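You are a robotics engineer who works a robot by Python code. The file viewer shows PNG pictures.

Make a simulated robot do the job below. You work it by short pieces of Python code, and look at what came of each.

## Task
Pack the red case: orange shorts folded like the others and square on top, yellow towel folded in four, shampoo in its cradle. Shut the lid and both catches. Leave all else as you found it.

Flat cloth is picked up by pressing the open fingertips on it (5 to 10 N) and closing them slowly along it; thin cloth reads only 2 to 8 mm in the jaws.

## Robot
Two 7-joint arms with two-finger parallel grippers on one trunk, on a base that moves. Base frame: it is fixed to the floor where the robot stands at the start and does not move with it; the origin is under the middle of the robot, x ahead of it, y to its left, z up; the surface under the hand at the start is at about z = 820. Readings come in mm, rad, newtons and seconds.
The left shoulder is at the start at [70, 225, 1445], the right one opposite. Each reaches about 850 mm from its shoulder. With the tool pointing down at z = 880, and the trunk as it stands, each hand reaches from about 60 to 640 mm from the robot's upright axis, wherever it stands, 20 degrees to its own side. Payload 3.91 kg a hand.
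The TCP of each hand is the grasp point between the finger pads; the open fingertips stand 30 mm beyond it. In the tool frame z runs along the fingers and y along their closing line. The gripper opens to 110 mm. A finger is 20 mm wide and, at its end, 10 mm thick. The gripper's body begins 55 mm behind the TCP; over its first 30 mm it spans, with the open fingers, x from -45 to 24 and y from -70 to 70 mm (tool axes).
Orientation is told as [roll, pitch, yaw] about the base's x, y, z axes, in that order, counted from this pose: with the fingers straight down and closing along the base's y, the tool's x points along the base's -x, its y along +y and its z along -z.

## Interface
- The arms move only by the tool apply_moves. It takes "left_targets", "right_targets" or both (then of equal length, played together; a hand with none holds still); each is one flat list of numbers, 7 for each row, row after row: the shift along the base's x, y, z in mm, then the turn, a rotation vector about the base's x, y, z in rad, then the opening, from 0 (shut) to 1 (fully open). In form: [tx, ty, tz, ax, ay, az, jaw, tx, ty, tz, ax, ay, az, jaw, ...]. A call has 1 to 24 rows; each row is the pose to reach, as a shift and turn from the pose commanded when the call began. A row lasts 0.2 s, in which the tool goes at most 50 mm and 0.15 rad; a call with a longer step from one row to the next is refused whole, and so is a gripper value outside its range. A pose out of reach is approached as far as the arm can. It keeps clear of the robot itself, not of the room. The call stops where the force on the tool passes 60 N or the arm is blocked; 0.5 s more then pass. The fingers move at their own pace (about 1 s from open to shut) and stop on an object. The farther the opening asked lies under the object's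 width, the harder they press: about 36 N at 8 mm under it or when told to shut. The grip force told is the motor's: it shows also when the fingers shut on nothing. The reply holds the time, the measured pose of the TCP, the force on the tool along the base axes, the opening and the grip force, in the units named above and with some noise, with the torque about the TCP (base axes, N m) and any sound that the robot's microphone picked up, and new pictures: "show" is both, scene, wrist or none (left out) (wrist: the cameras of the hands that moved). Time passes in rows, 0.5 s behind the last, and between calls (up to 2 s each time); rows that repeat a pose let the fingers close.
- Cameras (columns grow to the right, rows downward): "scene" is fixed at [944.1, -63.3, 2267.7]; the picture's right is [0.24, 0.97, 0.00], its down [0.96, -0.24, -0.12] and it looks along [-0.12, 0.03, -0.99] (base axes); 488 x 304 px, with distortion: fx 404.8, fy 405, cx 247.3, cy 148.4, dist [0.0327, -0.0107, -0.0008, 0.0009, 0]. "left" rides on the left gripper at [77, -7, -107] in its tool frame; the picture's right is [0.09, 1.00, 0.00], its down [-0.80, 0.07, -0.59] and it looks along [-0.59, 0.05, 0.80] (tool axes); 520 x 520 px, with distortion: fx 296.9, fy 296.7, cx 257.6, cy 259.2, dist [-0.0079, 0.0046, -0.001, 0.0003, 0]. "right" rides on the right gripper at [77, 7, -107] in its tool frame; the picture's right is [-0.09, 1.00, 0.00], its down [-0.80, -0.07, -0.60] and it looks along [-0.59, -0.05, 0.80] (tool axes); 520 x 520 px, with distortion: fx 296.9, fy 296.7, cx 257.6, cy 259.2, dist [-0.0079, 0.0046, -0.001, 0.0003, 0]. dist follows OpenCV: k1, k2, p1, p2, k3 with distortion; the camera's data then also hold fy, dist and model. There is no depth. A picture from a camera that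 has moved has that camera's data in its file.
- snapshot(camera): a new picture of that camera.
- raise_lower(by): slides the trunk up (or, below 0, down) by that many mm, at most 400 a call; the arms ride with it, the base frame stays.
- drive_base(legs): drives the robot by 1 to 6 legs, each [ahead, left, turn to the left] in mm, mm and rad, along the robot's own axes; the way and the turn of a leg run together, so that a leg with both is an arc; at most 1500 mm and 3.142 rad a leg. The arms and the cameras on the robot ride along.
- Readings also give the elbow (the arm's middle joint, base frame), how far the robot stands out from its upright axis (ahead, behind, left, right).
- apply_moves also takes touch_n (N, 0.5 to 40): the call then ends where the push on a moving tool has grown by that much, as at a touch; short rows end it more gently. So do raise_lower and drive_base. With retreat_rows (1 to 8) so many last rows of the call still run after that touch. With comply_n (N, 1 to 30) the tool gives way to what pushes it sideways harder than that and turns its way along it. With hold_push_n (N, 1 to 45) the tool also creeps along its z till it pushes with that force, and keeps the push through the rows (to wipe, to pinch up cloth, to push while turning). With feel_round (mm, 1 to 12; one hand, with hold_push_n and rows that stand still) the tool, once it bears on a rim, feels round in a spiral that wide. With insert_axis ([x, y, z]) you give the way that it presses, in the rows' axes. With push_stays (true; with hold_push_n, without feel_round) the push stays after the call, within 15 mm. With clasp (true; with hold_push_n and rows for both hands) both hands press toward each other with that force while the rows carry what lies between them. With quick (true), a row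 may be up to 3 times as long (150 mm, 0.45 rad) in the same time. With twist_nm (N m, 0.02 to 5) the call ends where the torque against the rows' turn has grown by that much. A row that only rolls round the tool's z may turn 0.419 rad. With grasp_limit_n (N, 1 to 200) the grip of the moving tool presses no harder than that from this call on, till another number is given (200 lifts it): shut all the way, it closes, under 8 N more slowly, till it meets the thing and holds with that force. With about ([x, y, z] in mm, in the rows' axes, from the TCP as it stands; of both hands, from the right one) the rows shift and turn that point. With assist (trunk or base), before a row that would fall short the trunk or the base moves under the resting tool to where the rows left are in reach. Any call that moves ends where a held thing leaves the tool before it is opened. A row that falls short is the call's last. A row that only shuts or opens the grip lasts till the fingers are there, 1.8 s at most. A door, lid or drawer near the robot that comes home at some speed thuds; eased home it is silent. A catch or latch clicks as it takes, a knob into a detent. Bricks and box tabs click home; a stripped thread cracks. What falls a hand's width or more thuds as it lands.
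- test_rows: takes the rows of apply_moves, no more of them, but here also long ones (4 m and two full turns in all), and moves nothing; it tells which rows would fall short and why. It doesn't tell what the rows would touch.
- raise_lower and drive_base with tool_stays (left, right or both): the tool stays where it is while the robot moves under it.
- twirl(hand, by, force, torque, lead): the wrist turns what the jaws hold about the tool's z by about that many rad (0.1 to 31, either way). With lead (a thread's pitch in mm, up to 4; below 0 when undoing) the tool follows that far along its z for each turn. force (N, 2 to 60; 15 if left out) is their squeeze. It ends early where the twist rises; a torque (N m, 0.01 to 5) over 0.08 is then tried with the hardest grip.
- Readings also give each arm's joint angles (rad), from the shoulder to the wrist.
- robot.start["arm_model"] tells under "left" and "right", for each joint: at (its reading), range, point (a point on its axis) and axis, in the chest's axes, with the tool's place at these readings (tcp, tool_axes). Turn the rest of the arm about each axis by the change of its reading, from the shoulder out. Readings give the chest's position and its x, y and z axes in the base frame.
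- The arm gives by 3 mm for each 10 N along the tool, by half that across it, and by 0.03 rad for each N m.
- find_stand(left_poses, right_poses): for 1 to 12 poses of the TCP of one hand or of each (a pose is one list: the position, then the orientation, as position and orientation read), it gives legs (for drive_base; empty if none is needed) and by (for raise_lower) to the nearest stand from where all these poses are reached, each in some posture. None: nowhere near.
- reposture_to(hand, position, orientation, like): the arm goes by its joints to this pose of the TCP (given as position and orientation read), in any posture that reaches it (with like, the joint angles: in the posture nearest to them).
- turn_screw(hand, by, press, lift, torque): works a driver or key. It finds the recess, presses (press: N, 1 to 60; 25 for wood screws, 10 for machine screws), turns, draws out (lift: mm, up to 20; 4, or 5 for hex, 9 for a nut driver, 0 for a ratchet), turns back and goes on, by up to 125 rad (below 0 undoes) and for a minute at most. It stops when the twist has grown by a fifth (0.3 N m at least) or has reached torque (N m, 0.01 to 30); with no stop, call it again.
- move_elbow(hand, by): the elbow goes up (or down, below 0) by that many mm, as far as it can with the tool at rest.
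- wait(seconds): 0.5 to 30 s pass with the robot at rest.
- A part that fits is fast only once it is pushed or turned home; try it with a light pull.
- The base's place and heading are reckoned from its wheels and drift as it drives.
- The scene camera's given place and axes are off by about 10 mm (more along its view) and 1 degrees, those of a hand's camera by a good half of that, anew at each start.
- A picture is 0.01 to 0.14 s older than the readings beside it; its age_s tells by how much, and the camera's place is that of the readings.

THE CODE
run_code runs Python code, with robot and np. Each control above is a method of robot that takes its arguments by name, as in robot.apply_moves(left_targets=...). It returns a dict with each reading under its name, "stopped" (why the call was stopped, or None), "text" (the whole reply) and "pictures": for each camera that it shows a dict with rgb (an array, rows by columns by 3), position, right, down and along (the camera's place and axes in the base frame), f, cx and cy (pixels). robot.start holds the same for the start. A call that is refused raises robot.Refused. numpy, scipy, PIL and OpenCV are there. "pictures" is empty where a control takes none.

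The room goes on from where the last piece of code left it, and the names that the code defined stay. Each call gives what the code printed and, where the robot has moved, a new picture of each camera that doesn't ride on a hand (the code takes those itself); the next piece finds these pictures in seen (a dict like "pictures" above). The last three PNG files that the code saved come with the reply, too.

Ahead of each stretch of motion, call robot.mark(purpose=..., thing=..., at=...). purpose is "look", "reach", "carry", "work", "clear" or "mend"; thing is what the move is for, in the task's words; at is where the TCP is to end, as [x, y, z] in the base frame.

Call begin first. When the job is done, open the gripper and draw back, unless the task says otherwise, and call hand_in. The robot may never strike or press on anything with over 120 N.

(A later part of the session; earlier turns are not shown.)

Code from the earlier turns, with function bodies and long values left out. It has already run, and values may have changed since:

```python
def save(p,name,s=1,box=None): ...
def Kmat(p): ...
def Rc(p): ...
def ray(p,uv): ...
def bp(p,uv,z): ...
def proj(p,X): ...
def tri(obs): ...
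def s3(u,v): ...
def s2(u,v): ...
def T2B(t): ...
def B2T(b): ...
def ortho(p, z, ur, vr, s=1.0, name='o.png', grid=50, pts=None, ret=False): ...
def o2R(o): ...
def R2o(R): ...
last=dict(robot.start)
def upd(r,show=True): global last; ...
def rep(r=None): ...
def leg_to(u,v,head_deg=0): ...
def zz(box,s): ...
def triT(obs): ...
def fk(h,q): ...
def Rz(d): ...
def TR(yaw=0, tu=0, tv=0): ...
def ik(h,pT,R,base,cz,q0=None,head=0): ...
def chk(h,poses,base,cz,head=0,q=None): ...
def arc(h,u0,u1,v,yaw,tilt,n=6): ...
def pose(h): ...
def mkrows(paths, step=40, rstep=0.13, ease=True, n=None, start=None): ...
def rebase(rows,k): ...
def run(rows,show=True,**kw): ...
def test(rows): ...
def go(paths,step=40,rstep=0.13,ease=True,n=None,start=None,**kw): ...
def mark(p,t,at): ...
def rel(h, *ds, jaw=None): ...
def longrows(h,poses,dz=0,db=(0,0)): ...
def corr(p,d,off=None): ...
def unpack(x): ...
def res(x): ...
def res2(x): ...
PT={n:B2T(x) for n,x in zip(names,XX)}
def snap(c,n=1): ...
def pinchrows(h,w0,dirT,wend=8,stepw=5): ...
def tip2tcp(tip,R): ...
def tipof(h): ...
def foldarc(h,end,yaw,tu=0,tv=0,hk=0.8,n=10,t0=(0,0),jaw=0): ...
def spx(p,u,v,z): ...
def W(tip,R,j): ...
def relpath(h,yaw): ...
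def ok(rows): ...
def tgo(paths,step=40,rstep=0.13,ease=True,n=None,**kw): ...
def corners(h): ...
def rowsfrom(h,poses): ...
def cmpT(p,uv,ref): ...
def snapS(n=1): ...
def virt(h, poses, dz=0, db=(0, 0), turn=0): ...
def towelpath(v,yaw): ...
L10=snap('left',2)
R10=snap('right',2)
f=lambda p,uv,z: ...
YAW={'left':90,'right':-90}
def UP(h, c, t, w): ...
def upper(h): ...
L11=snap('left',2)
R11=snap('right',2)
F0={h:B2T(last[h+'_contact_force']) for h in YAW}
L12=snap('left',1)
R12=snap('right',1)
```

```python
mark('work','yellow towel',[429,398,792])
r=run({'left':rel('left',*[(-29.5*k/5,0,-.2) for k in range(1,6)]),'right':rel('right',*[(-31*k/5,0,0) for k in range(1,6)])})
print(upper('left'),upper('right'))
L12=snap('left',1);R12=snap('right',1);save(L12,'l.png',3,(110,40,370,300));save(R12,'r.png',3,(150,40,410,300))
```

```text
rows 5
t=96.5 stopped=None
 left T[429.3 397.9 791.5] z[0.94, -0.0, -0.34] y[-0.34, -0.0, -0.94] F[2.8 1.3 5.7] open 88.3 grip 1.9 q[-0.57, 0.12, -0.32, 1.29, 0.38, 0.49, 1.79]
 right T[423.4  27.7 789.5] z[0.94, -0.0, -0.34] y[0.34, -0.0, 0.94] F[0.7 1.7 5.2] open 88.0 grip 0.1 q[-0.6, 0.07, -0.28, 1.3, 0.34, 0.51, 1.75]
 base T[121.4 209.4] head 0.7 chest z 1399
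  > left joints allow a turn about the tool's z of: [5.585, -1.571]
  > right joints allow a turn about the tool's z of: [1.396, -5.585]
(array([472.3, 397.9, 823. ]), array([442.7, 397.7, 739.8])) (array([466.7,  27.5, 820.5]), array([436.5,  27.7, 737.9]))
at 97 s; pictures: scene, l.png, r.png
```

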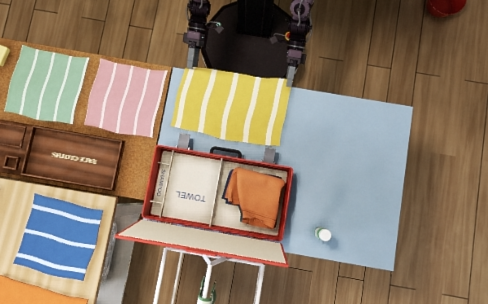

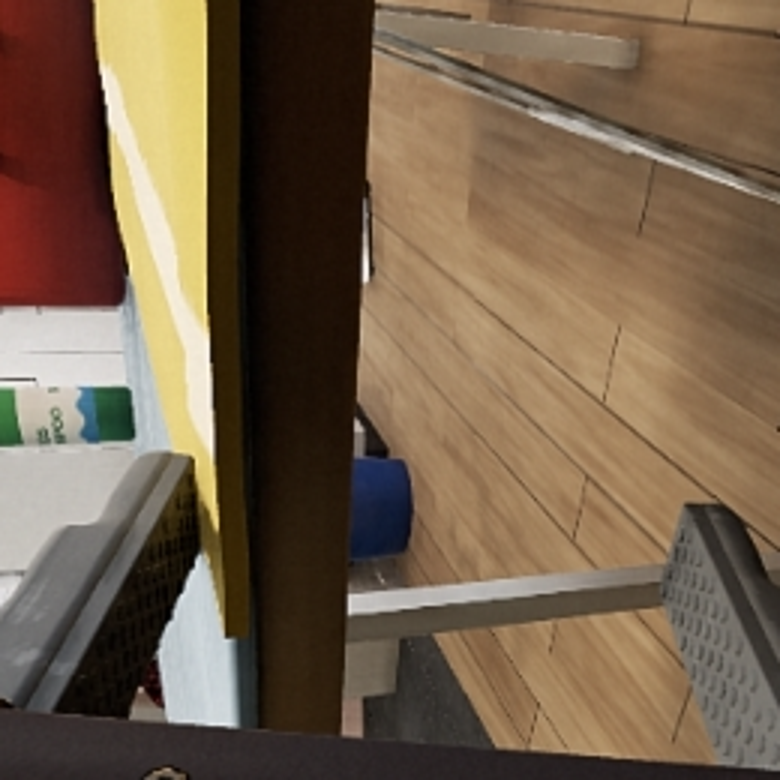

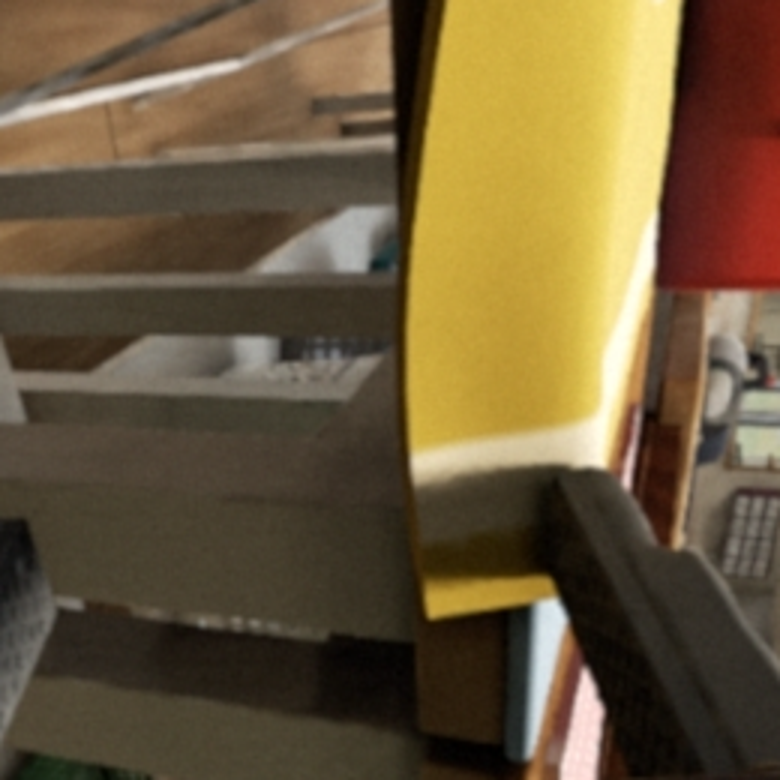

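```python
CU={'left':[470,398,826],'right':[466,27.5,826]}
ps={h:[UP(h,CU[h],70,w) for w in (84,72,60,48,38)] for h in YAW}
r=run({h:rowsfrom(h,ps[h]) for h in YAW},grasp_limit_n=12)
print(upper('left'),upper('right'))
L12=snap('left',1);R12=snap('right',1);save(L12,'l.png',3,(110,40,370,300));save(R12,'r.png',3,(150,40,410,300))
```

```text
rows 5
t=98.9 stopped=None
 left T[436.1 398.  816.6] z[0.94, -0.0, -0.35] y[-0.35, 0.01, -0.94] F[1.2 0.8 3.7] open 60.8 grip 0.1 q[-0.62, 0.16, -0.35, 1.43, 0.4, 0.39, 1.78]
 right T[432.1  27.1 818.3] z[0.94, -0.0, -0.34] y[0.34, 0.0, 0.94] F[-0.9  2.   3.5] open 59.8 grip 0.1 q[-0.65, 0.1, -0.28, 1.44, 0.34, 0.43, 1.72]
 base T[121.5 209.4] head 0.7 chest z 1399
  > left joints allow a turn about the tool's z of: [5.585, -1.571]
  > right joints allow a turn about the tool's z of: [1.396, -5.411]
(array([474.8, 397.8, 834.6]), array([453.6, 398.1, 777.7])) (array([470.5,  27.1, 836.2]), array([450.1,  26.9, 780. ]))
at 100 s; pictures: scene, l.png, r.png
```

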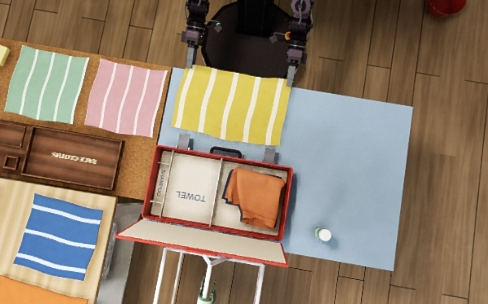

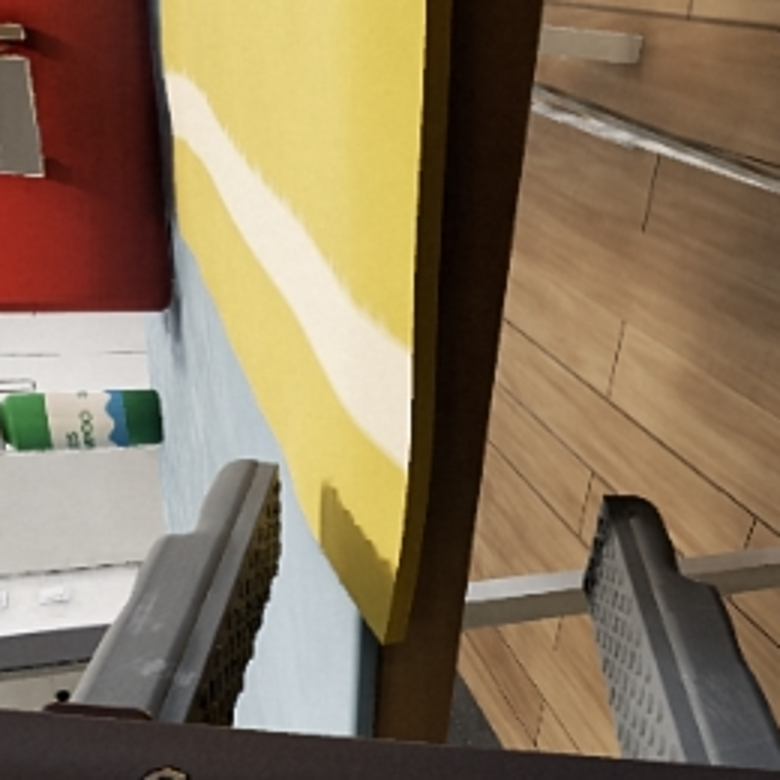

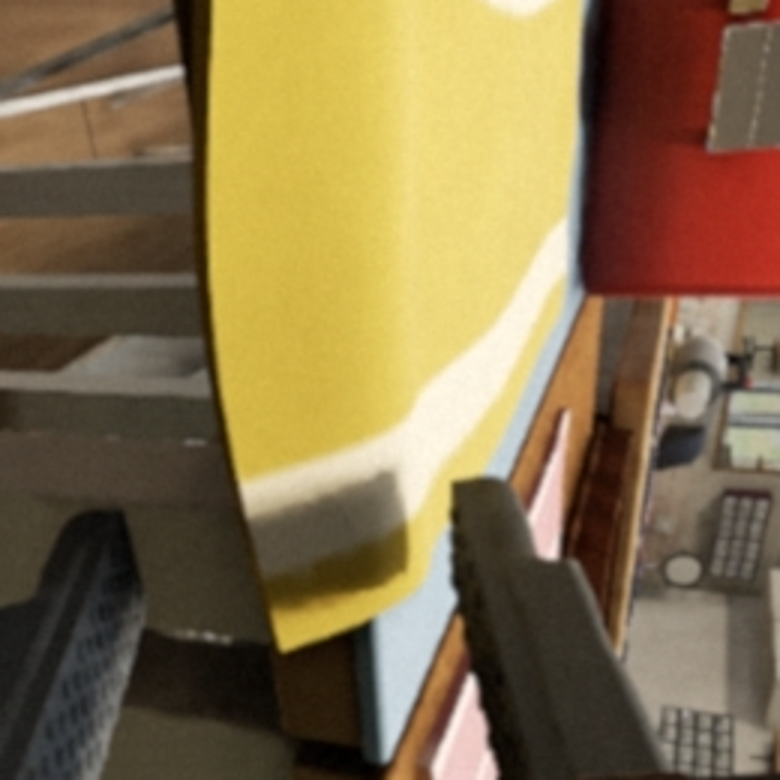

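```python
def bpv(p,uv,v):
    d=B2T(ray(p,uv)[0]);o=B2T(p['position']);return o+d*(v-o[1])/d[1]
zl=zz((110,40),3);zr=zz((150,40),3)
print('L end',bpv(L12,zl(386,645),411.5),bpv(L12,zl(404,642),411.5),'R end',bpv(R12,zr(282,655),13.4),'R bend',bpv(R12,zr(418,590),12))
L12=snap('left',1);R12=snap('right',1);save(L12,'l.png',3,(110,40,370,300));save(R12,'r.png',3,(150,40,410,300))
S=snapS(3);ortho(S,823,(400,780),(-60,460),2.4,'o.png')
```

```text
L end [448.5 411.5 819. ] [448.7 411.5 815.6] R end [446.6  13.4 809.1] R bend [473.4  12.  825.9]
at 101 s; pictures: l.png, r.png, o.png
```

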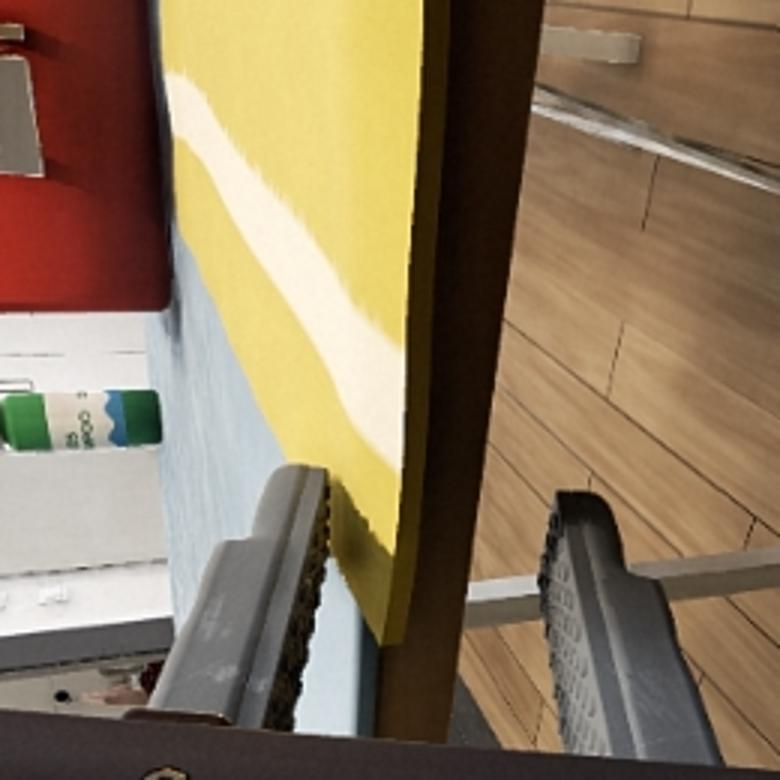

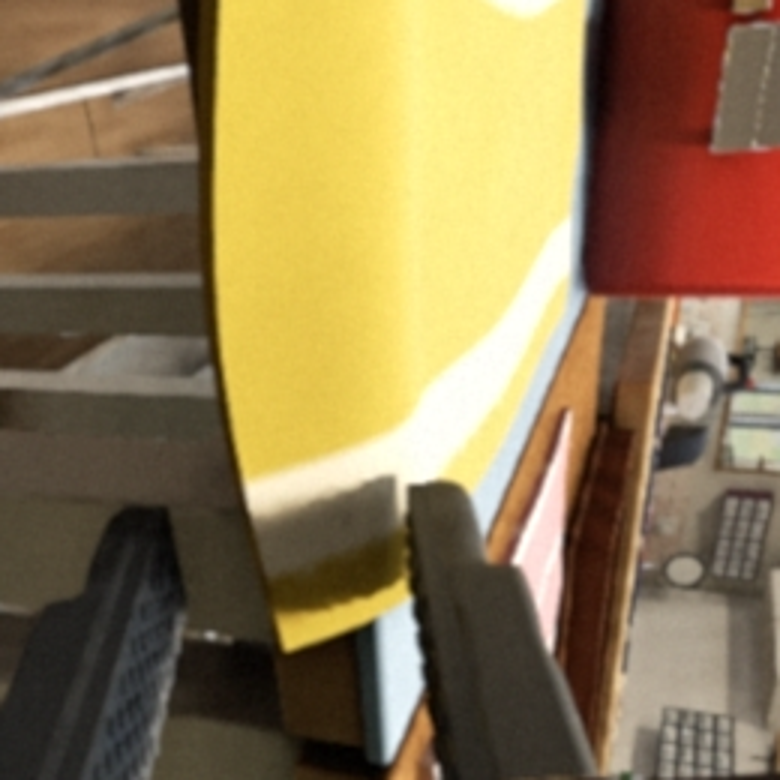

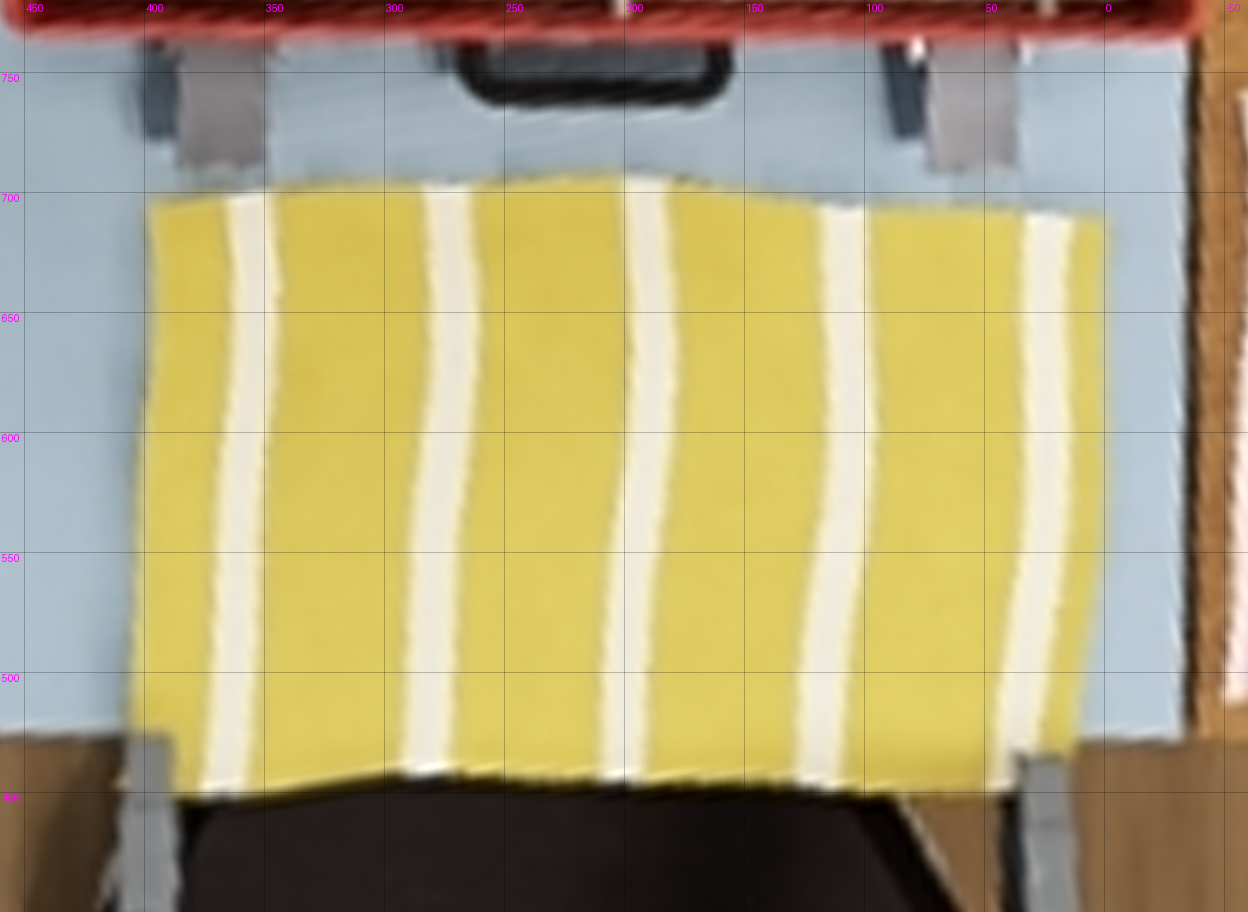

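```python
rep(upd(robot.wait(seconds=0.5),False)) if False else None
CU={'left':[470,398,826],'right':[466,27.5,826]}
def cl(h):
    out=[]
    for t,w,j in((76,38,38),(82,38,0),(86,33,0),(86,26,0),(86,19,0),(86,12,0),(86,7,0),(86,7,0),(86,7,0)):
        p,R,_=UP(h,CU[h],t,w);out.append((p,R,j/110))
    return out
r=run({h:rowsfrom(h,cl(h)) for h in YAW},grasp_limit_n=12)
print(tipof('left'),tipof('right'))
L12=snap('left',1);R12=snap('right',1);save(L12,'l.png',3,(110,40,370,300));save(R12,'r.png',3,(150,40,410,300))
```

```text
rows 9
t=102.8 stopped=None
 left T[439.7 397.6 824.3] z[1.0, 0.0, -0.07] y[-0.07, -0.01, -1.0] F[1.6 1.1 3.9] open 13.1 grip 0.0 q[-0.52, 0.07, -0.3, 1.18, 0.44, 0.82, 1.84]
 right T[436.   27.6 825. ] z[1.0, -0.0, -0.07] y[0.07, -0.0, 1.0] F[-2.8  2.9  4.2] open 11.8 grip 0.1 q[-0.55, 0.03, -0.25, 1.2, 0.36, 0.84, 1.76]
 base T[121.4 209.4] head 0.7 chest z 1399
  > left joints allow a turn about the tool's z of: [5.585, -1.745]
  > right joints allow a turn about the tool's z of: [1.571, -5.585]
[469.7 397.7 822.3] [465.9  27.6 822.9]
at 103 s; pictures: scene, l.png, r.png
```

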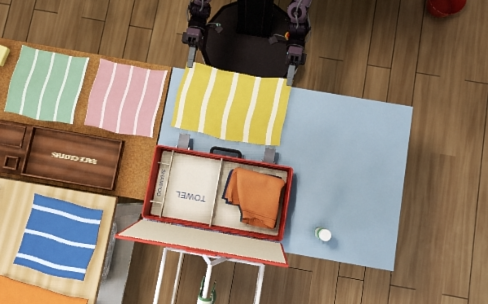

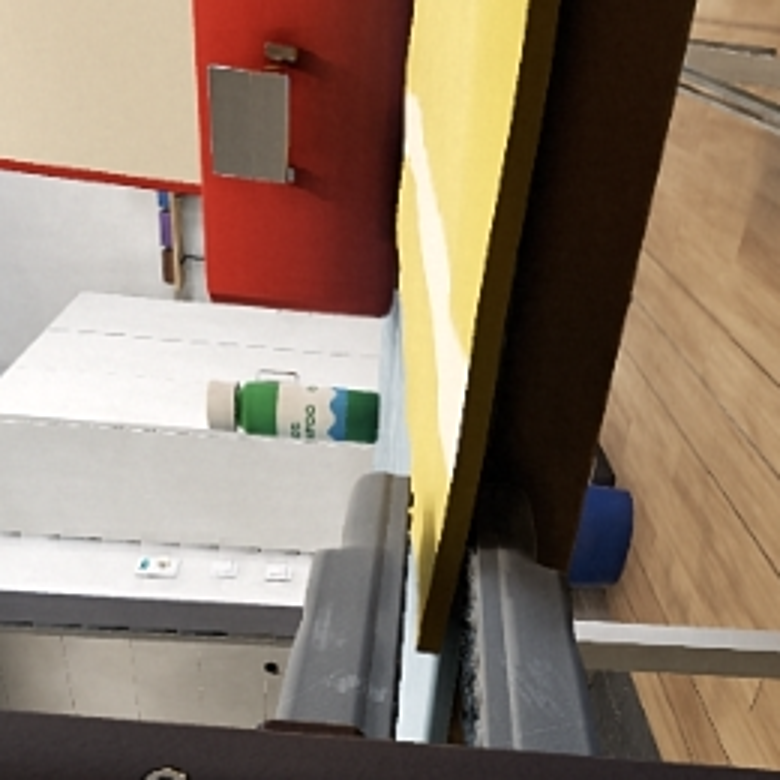

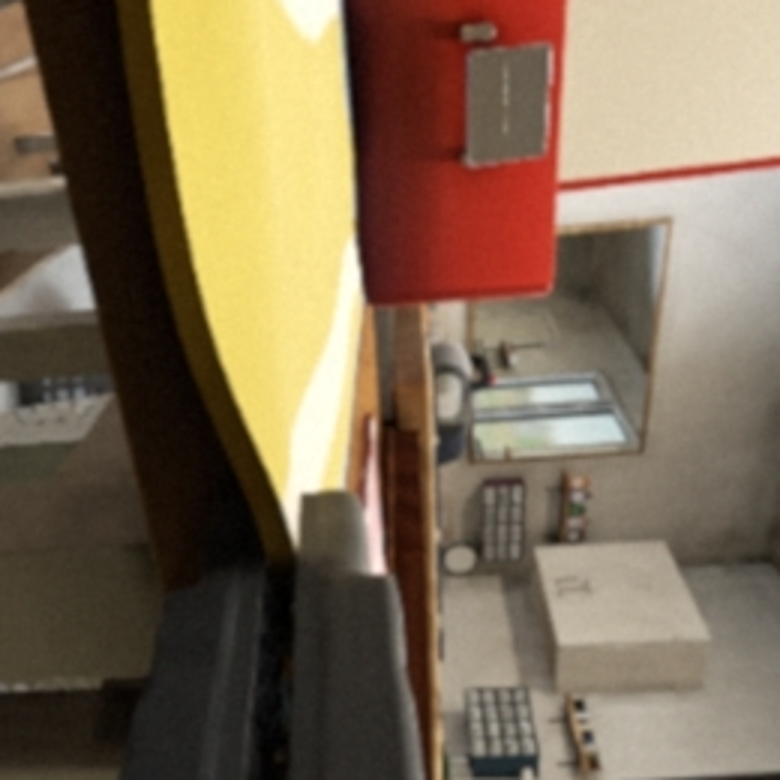

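```python
def tw(h,v):
    P_=[(468,823,85,0),(455,833,78,0),(433,850,66,0),(447,884,50,-.5),(485,912,32,-1.5),(532,920,15,-2.5),(580,902,2,-3.5),(614,868,-7,-4),(628,840,-10,-4)]
    du=0 if h=='left' else -3
    return [W([u+du,v+dv,z],TR(YAW[h],t),0) for u,z,t,dv in P_]
mark('work','yellow towel',[633,394,870])
rows=mkrows({'left':tw('left',397.7),'right':tw('right',27.6)},step=24,rstep=.11)
rows={h:np.r_[rel(h,(0,0,0,0)),x] for h,x in rows.items()};print(len(rows['left']))
if ok(rows):
    run(rows)
    L12=snap('left',1);R12=snap('right',1);save(L12,'l.png',2);save(R12,'r.png',2)
    S=snapS(3);ortho(S,826,(440,780),(-60,460),2.6,'o.png')
```

```text
20
rows 20
t=108.3 stopped=None
 left T[633.  394.  869.3] z[-0.18, 0.0, -0.98] y[-0.98, 0.0, 0.18] F[-0.1  0.2  0.2] open 3.2 grip 12.8 q[0.35, -0.04, -0.09, 1.1, 0.11, -1.62, 1.55]
 right T[630.4  23.9 869. ] z[-0.17, 0.0, -0.99] y[0.99, 0.0, -0.17] F[-0.1  0.6  0.7] open 3.2 grip 13.7 q[0.32, -0.04, -0.1, 1.13, 0.24, -1.62, 1.44]
 base T[121.5 209.4] head 0.7 chest z 1398
  > left joints allow a turn about the tool's z of: [6.283, -2.443]
  > right joints allow a turn about the tool's z of: [2.443, -6.283]
at 108 s; pictures: scene, l.png, r.png, o.png
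```

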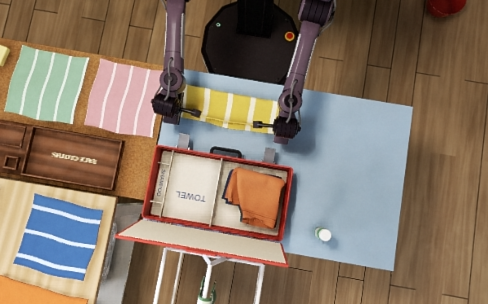

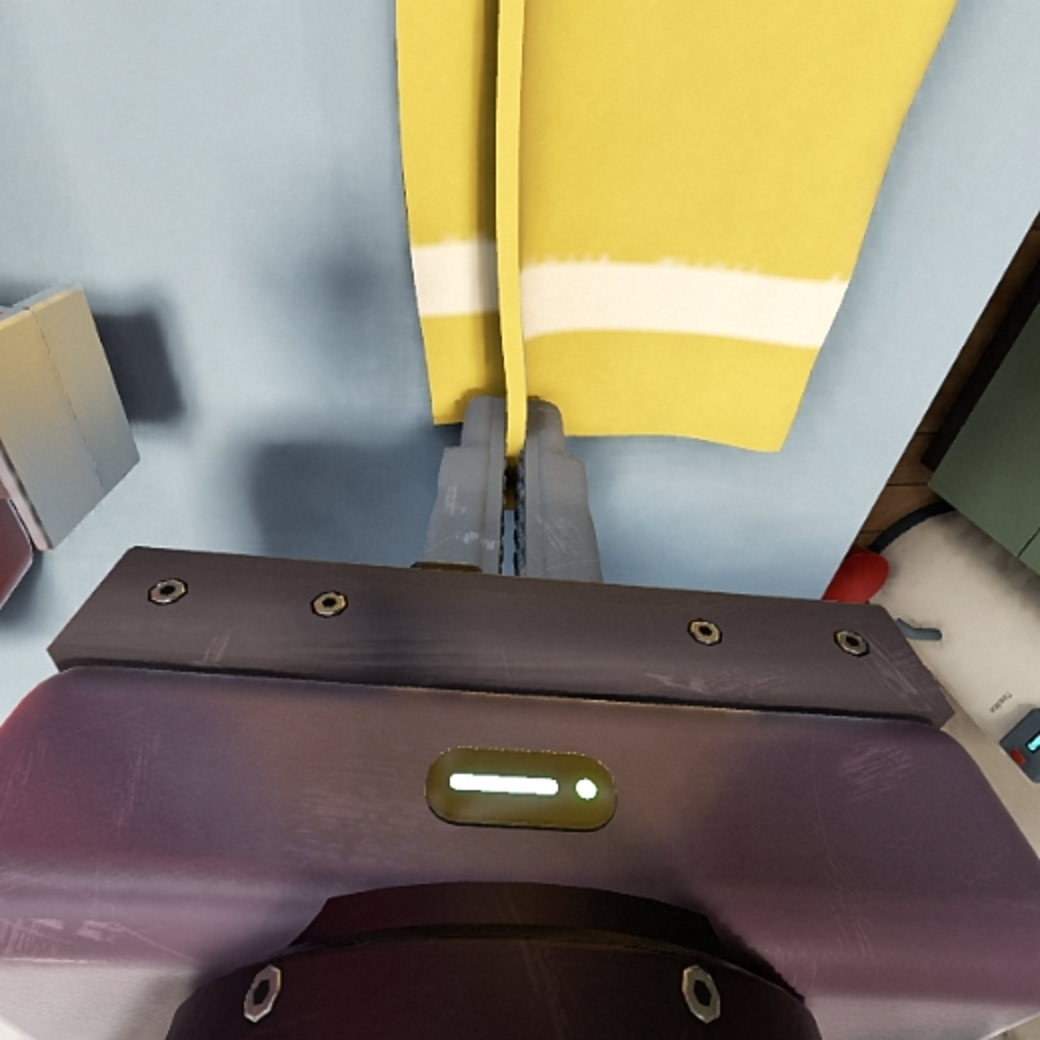

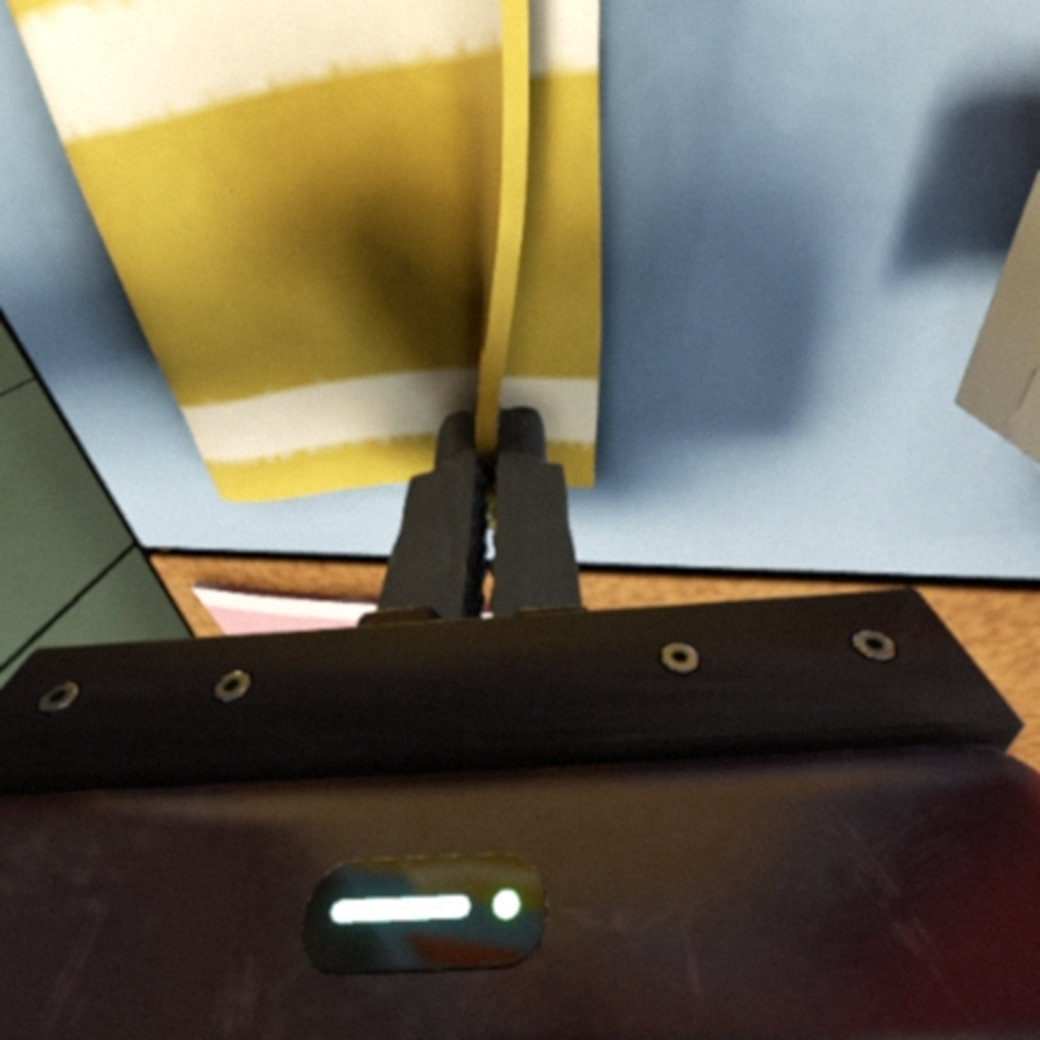

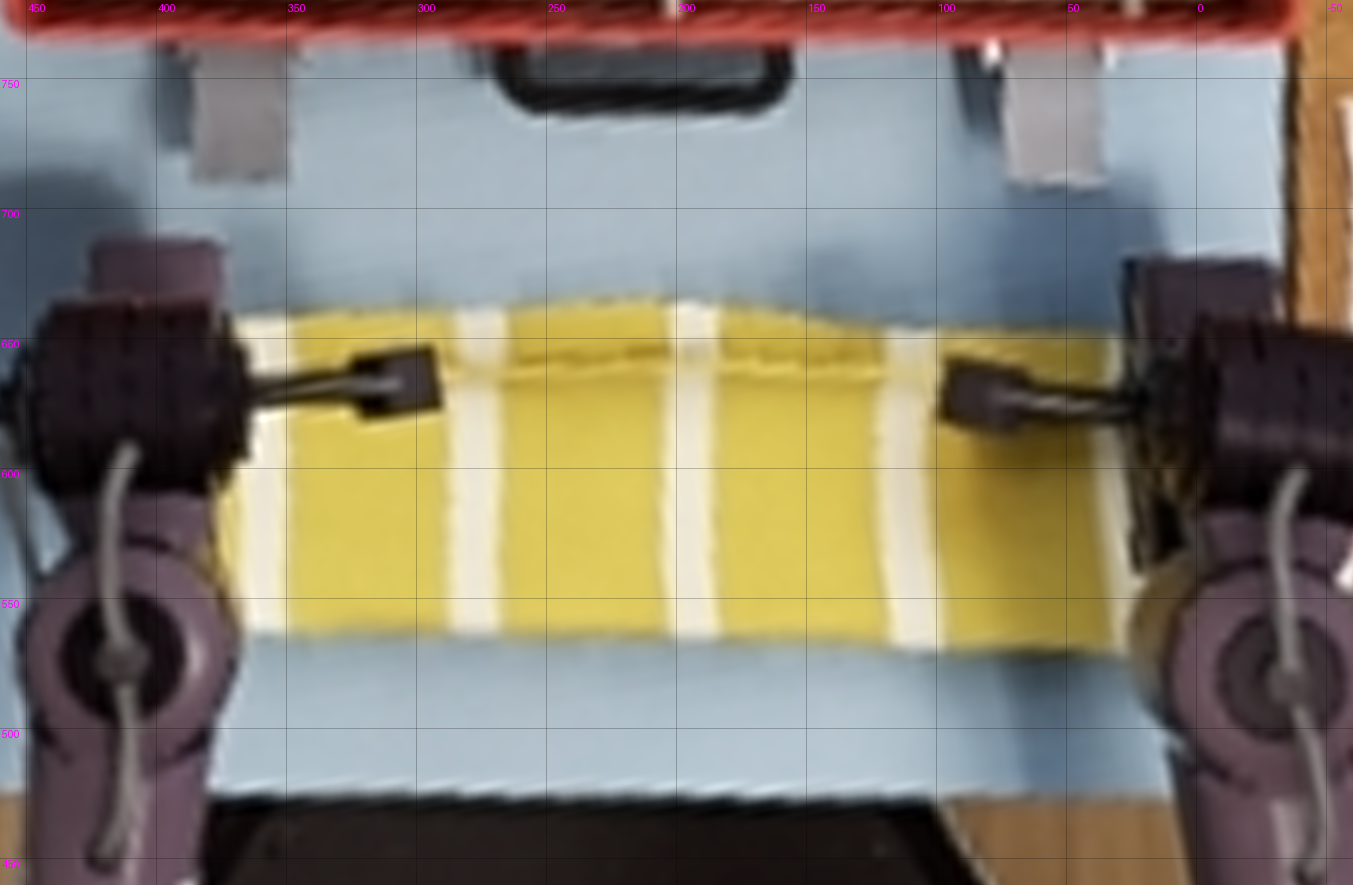

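```python
def rl(h):
    t=tipof(h);y=YAW[h]
    return [W(t+[3,0,-1],TR(y,-8),.15),W(t+[8,0,-1],TR(y,-4),.24),W(t+[26,0,0],TR(y,6),.26),W(t+[42,0,12],TR(y,14),.28),W(t+[36,0,55],TR(y,14),.35)]
mark('clear','yellow towel',[655,394,925])
tgo({'left':rl('left')+[W([640,440,940],TR(80,14),.5)],'right':rl('right')+[W([630,70,935],TR(-70,10),.45)]},step=22,rstep=.07,grasp_limit_n=200)
L12=snap('left',1);R12=snap('right',1);save(L12,'l.png',2);save(R12,'r.png',2)
S=snapS(3);ortho(S,826,(440,780),(-60,460),2.6,'o.png')
```

```text
rows 15
t=112.5 stopped=None
 left T[632.7 440.7 969.7] z[0.24, 0.0, -0.97] y[-0.96, 0.17, -0.23] F[-0.6  2.1  1.4] open 55.0 grip 0.0 q[0.06, -0.0, 0.0, 1.71, 0.04, -1.54, 1.35]
 right T[623.9  69.6 965.2] z[0.17, -0.0, -0.99] y[0.93, 0.34, 0.16] F[ 0.8 -0.5  0.7] open 49.9 grip 0.0 q[0.11, 0.03, -0.26, 1.67, 0.14, -1.6, 1.36]
 base T[121.5 209.4] head 0.7 chest z 1399
  > left joints allow a turn about the tool's z of: [5.76, -2.967]
  > right joints allow a turn about the tool's z of: [2.618, -5.585]
at 113 s; pictures: scene, l.png, r.png, o.png
```

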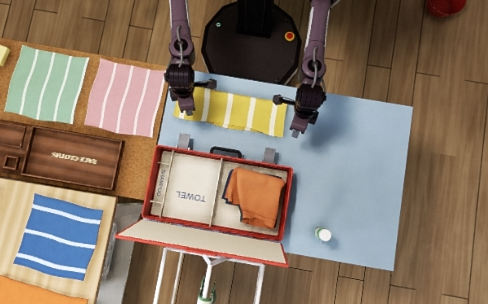

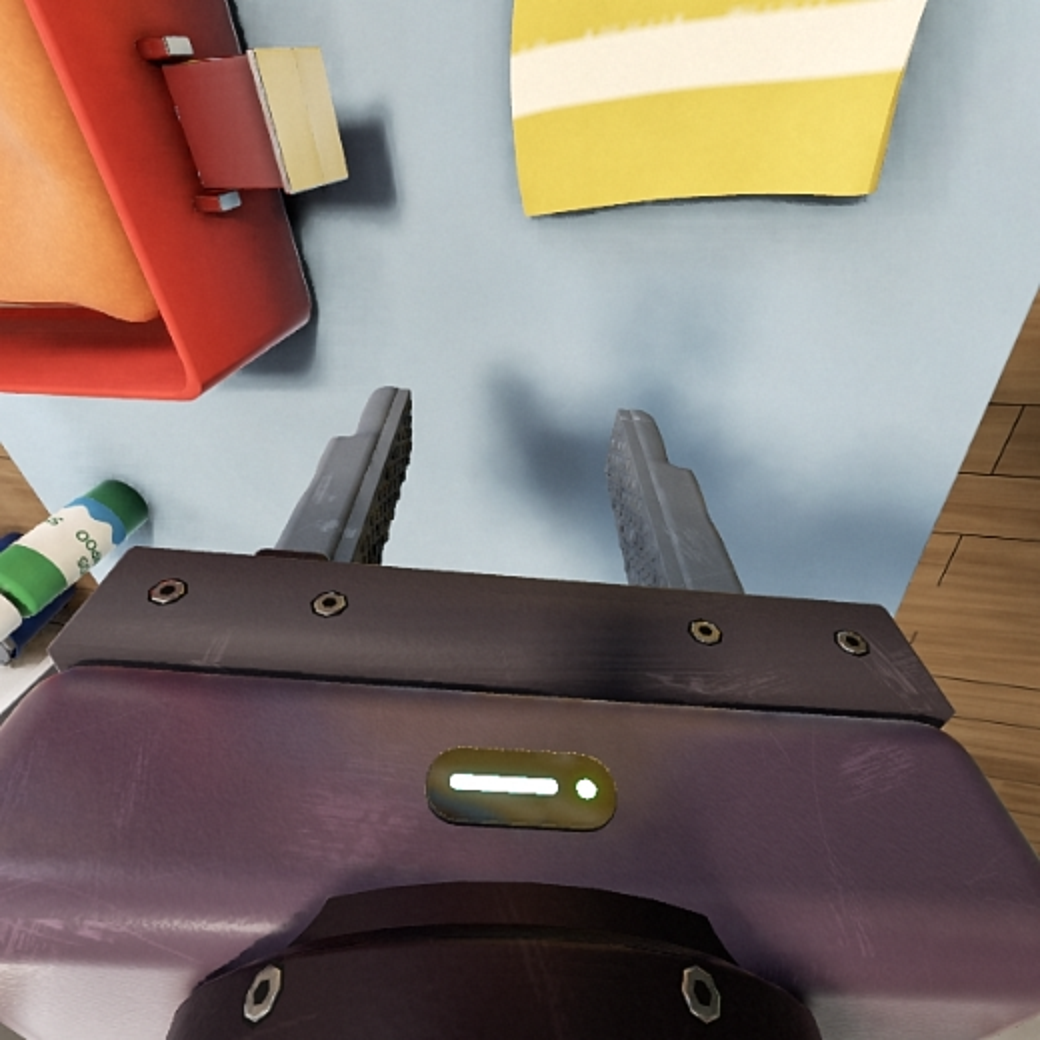

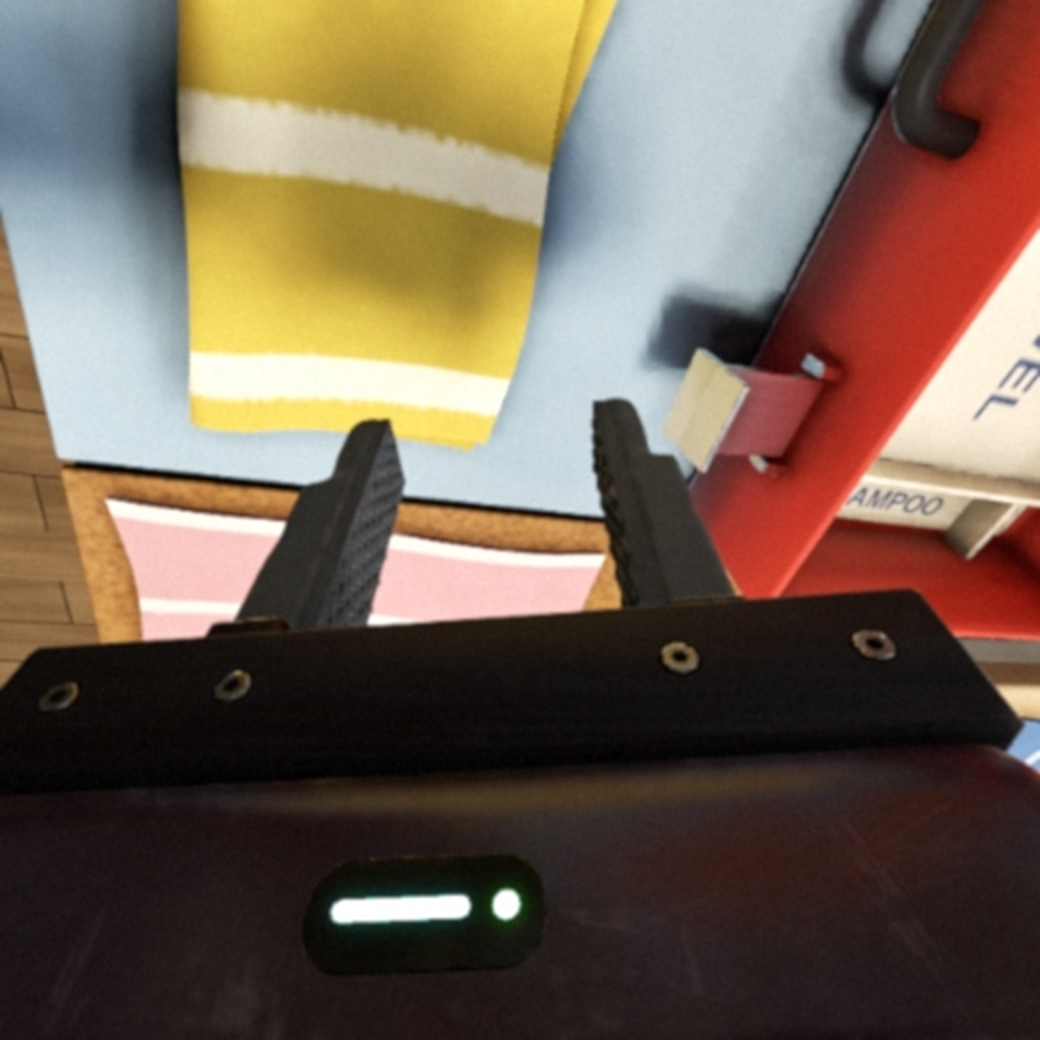

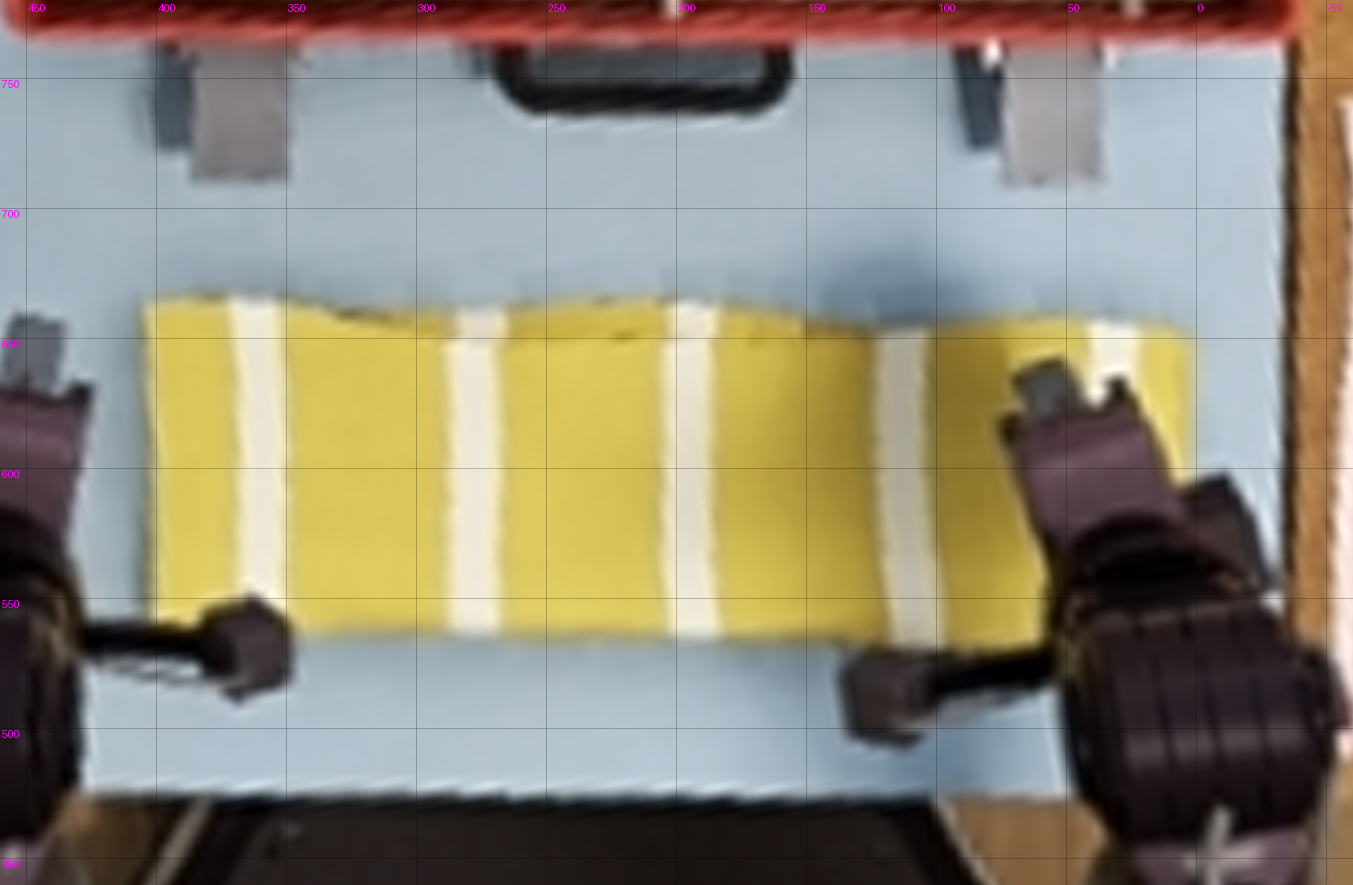

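```python
eL=[f(L12,uv,827) for uv in ((527,216),(700,198),(870,194))];eR=[f(R12,uv,827) for uv in ((195,428),(330,432),(488,443))]
print(eL,eR);vc=(np.mean(eL,0)[1]+np.mean(eR,0)[1])/2;print(vc)
mark('reach','yellow towel',[595,vc,857])
tgo({'right':[W([605,160,905],TR(-28,4),62/110),W([595,vc-2,865],TR(-3,0),62/110),W([595,vc,836],TR(0,0),62/110)]},step=30,show=False)
r=run({'right':rel('right',(0,0,-4),*[(0,0,-6)]*7)},hold_push_n=7)
print(corners('right'))
R13=snap('right',1);save(R13,'r.png',2)
```

```text
[array([660.2, 407.5, 827. ]), array([594.7, 403.6, 827. ]), array([538.4, 404.4, 827. ])] [array([530.3,  -3.1, 827. ]), array([584.7,   3.8, 827. ]), array([655.8,   9.3, 827. ])]
204.26552842197552
rows 8
t=117.0 stopped=None
 left T[632.5 440.9 969.8] z[0.24, 0.0, -0.97] y[-0.96, 0.17, -0.23] F[-0.4  2.   1. ] open 55.0 grip 0.1 q[0.07, -0.0, 0.0, 1.71, 0.04, -1.53, 1.35]
 right T[595.5 204.7 857. ] z[0.0, 0.0, -1.0] y[-0.0, 1.0, -0.0] F[-0.6  0.2  6.6] open 61.8 grip 0.0 q[0.28, -0.1, -0.47, 1.14, -0.28, -1.42, 0.77]
 base T[121.5 209.4] head 0.7 chest z 1399
  > right joints allow a turn about the tool's z of: [0.524, -5.934]
[array([595.7, 165.8, 827. ]), array([595.7, 173.8, 827. ]), array([595.5, 235.6, 827. ]), array([595.5, 243.6, 827. ])]
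at 117 s; pictures: scene, r.png
```

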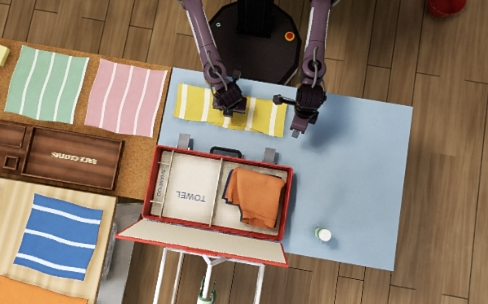

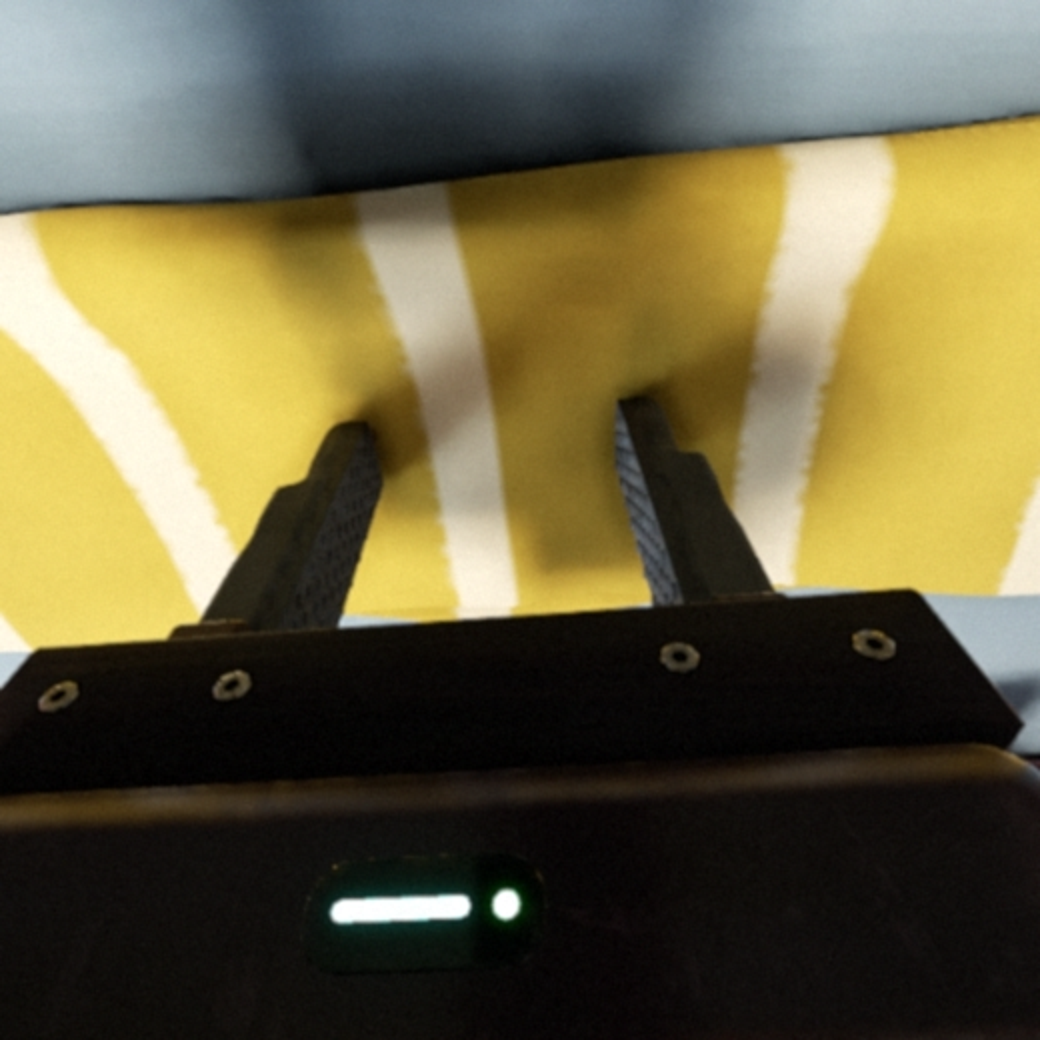

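```python
mark('work','yellow towel',[595,204,857])
r=run({'right':rel('right',*[(0,0,0,w/110) for w in (57,52,46,40,34,28,22,16,0,0,0)])},hold_push_n=7,grasp_limit_n=15)
R13=snap('right',1);save(R13,'r.png',2);L13=snap('left',1);save(L13,'l.png',2)
S=snapS(1);ortho(S,826,(440,780),(-60,460),2.6,'o.png')
```

```text
rows 11
t=122.7 stopped=None
 left T[632.4 440.7 969.9] z[0.24, 0.0, -0.97] y[-0.96, 0.17, -0.23] F[-0.5  1.   1.5] open 55.0 grip 0.1 q[0.07, -0.0, 0.0, 1.71, 0.04, -1.54, 1.35]
 right T[596.5 204.3 856.7] z[0.0, -0.0, -1.0] y[0.0, 1.0, -0.0] F[-0.6  0.3  6.9] open 9.0 grip 15.2 q[0.28, -0.1, -0.48, 1.14, -0.27, -1.42, 0.77]
 base T[121.4 209.4] head 0.7 chest z 1399
  > right joints allow a turn about the tool's z of: [0.524, -5.934]
at 123 s; pictures: scene, r.png, l.png, o.png
```

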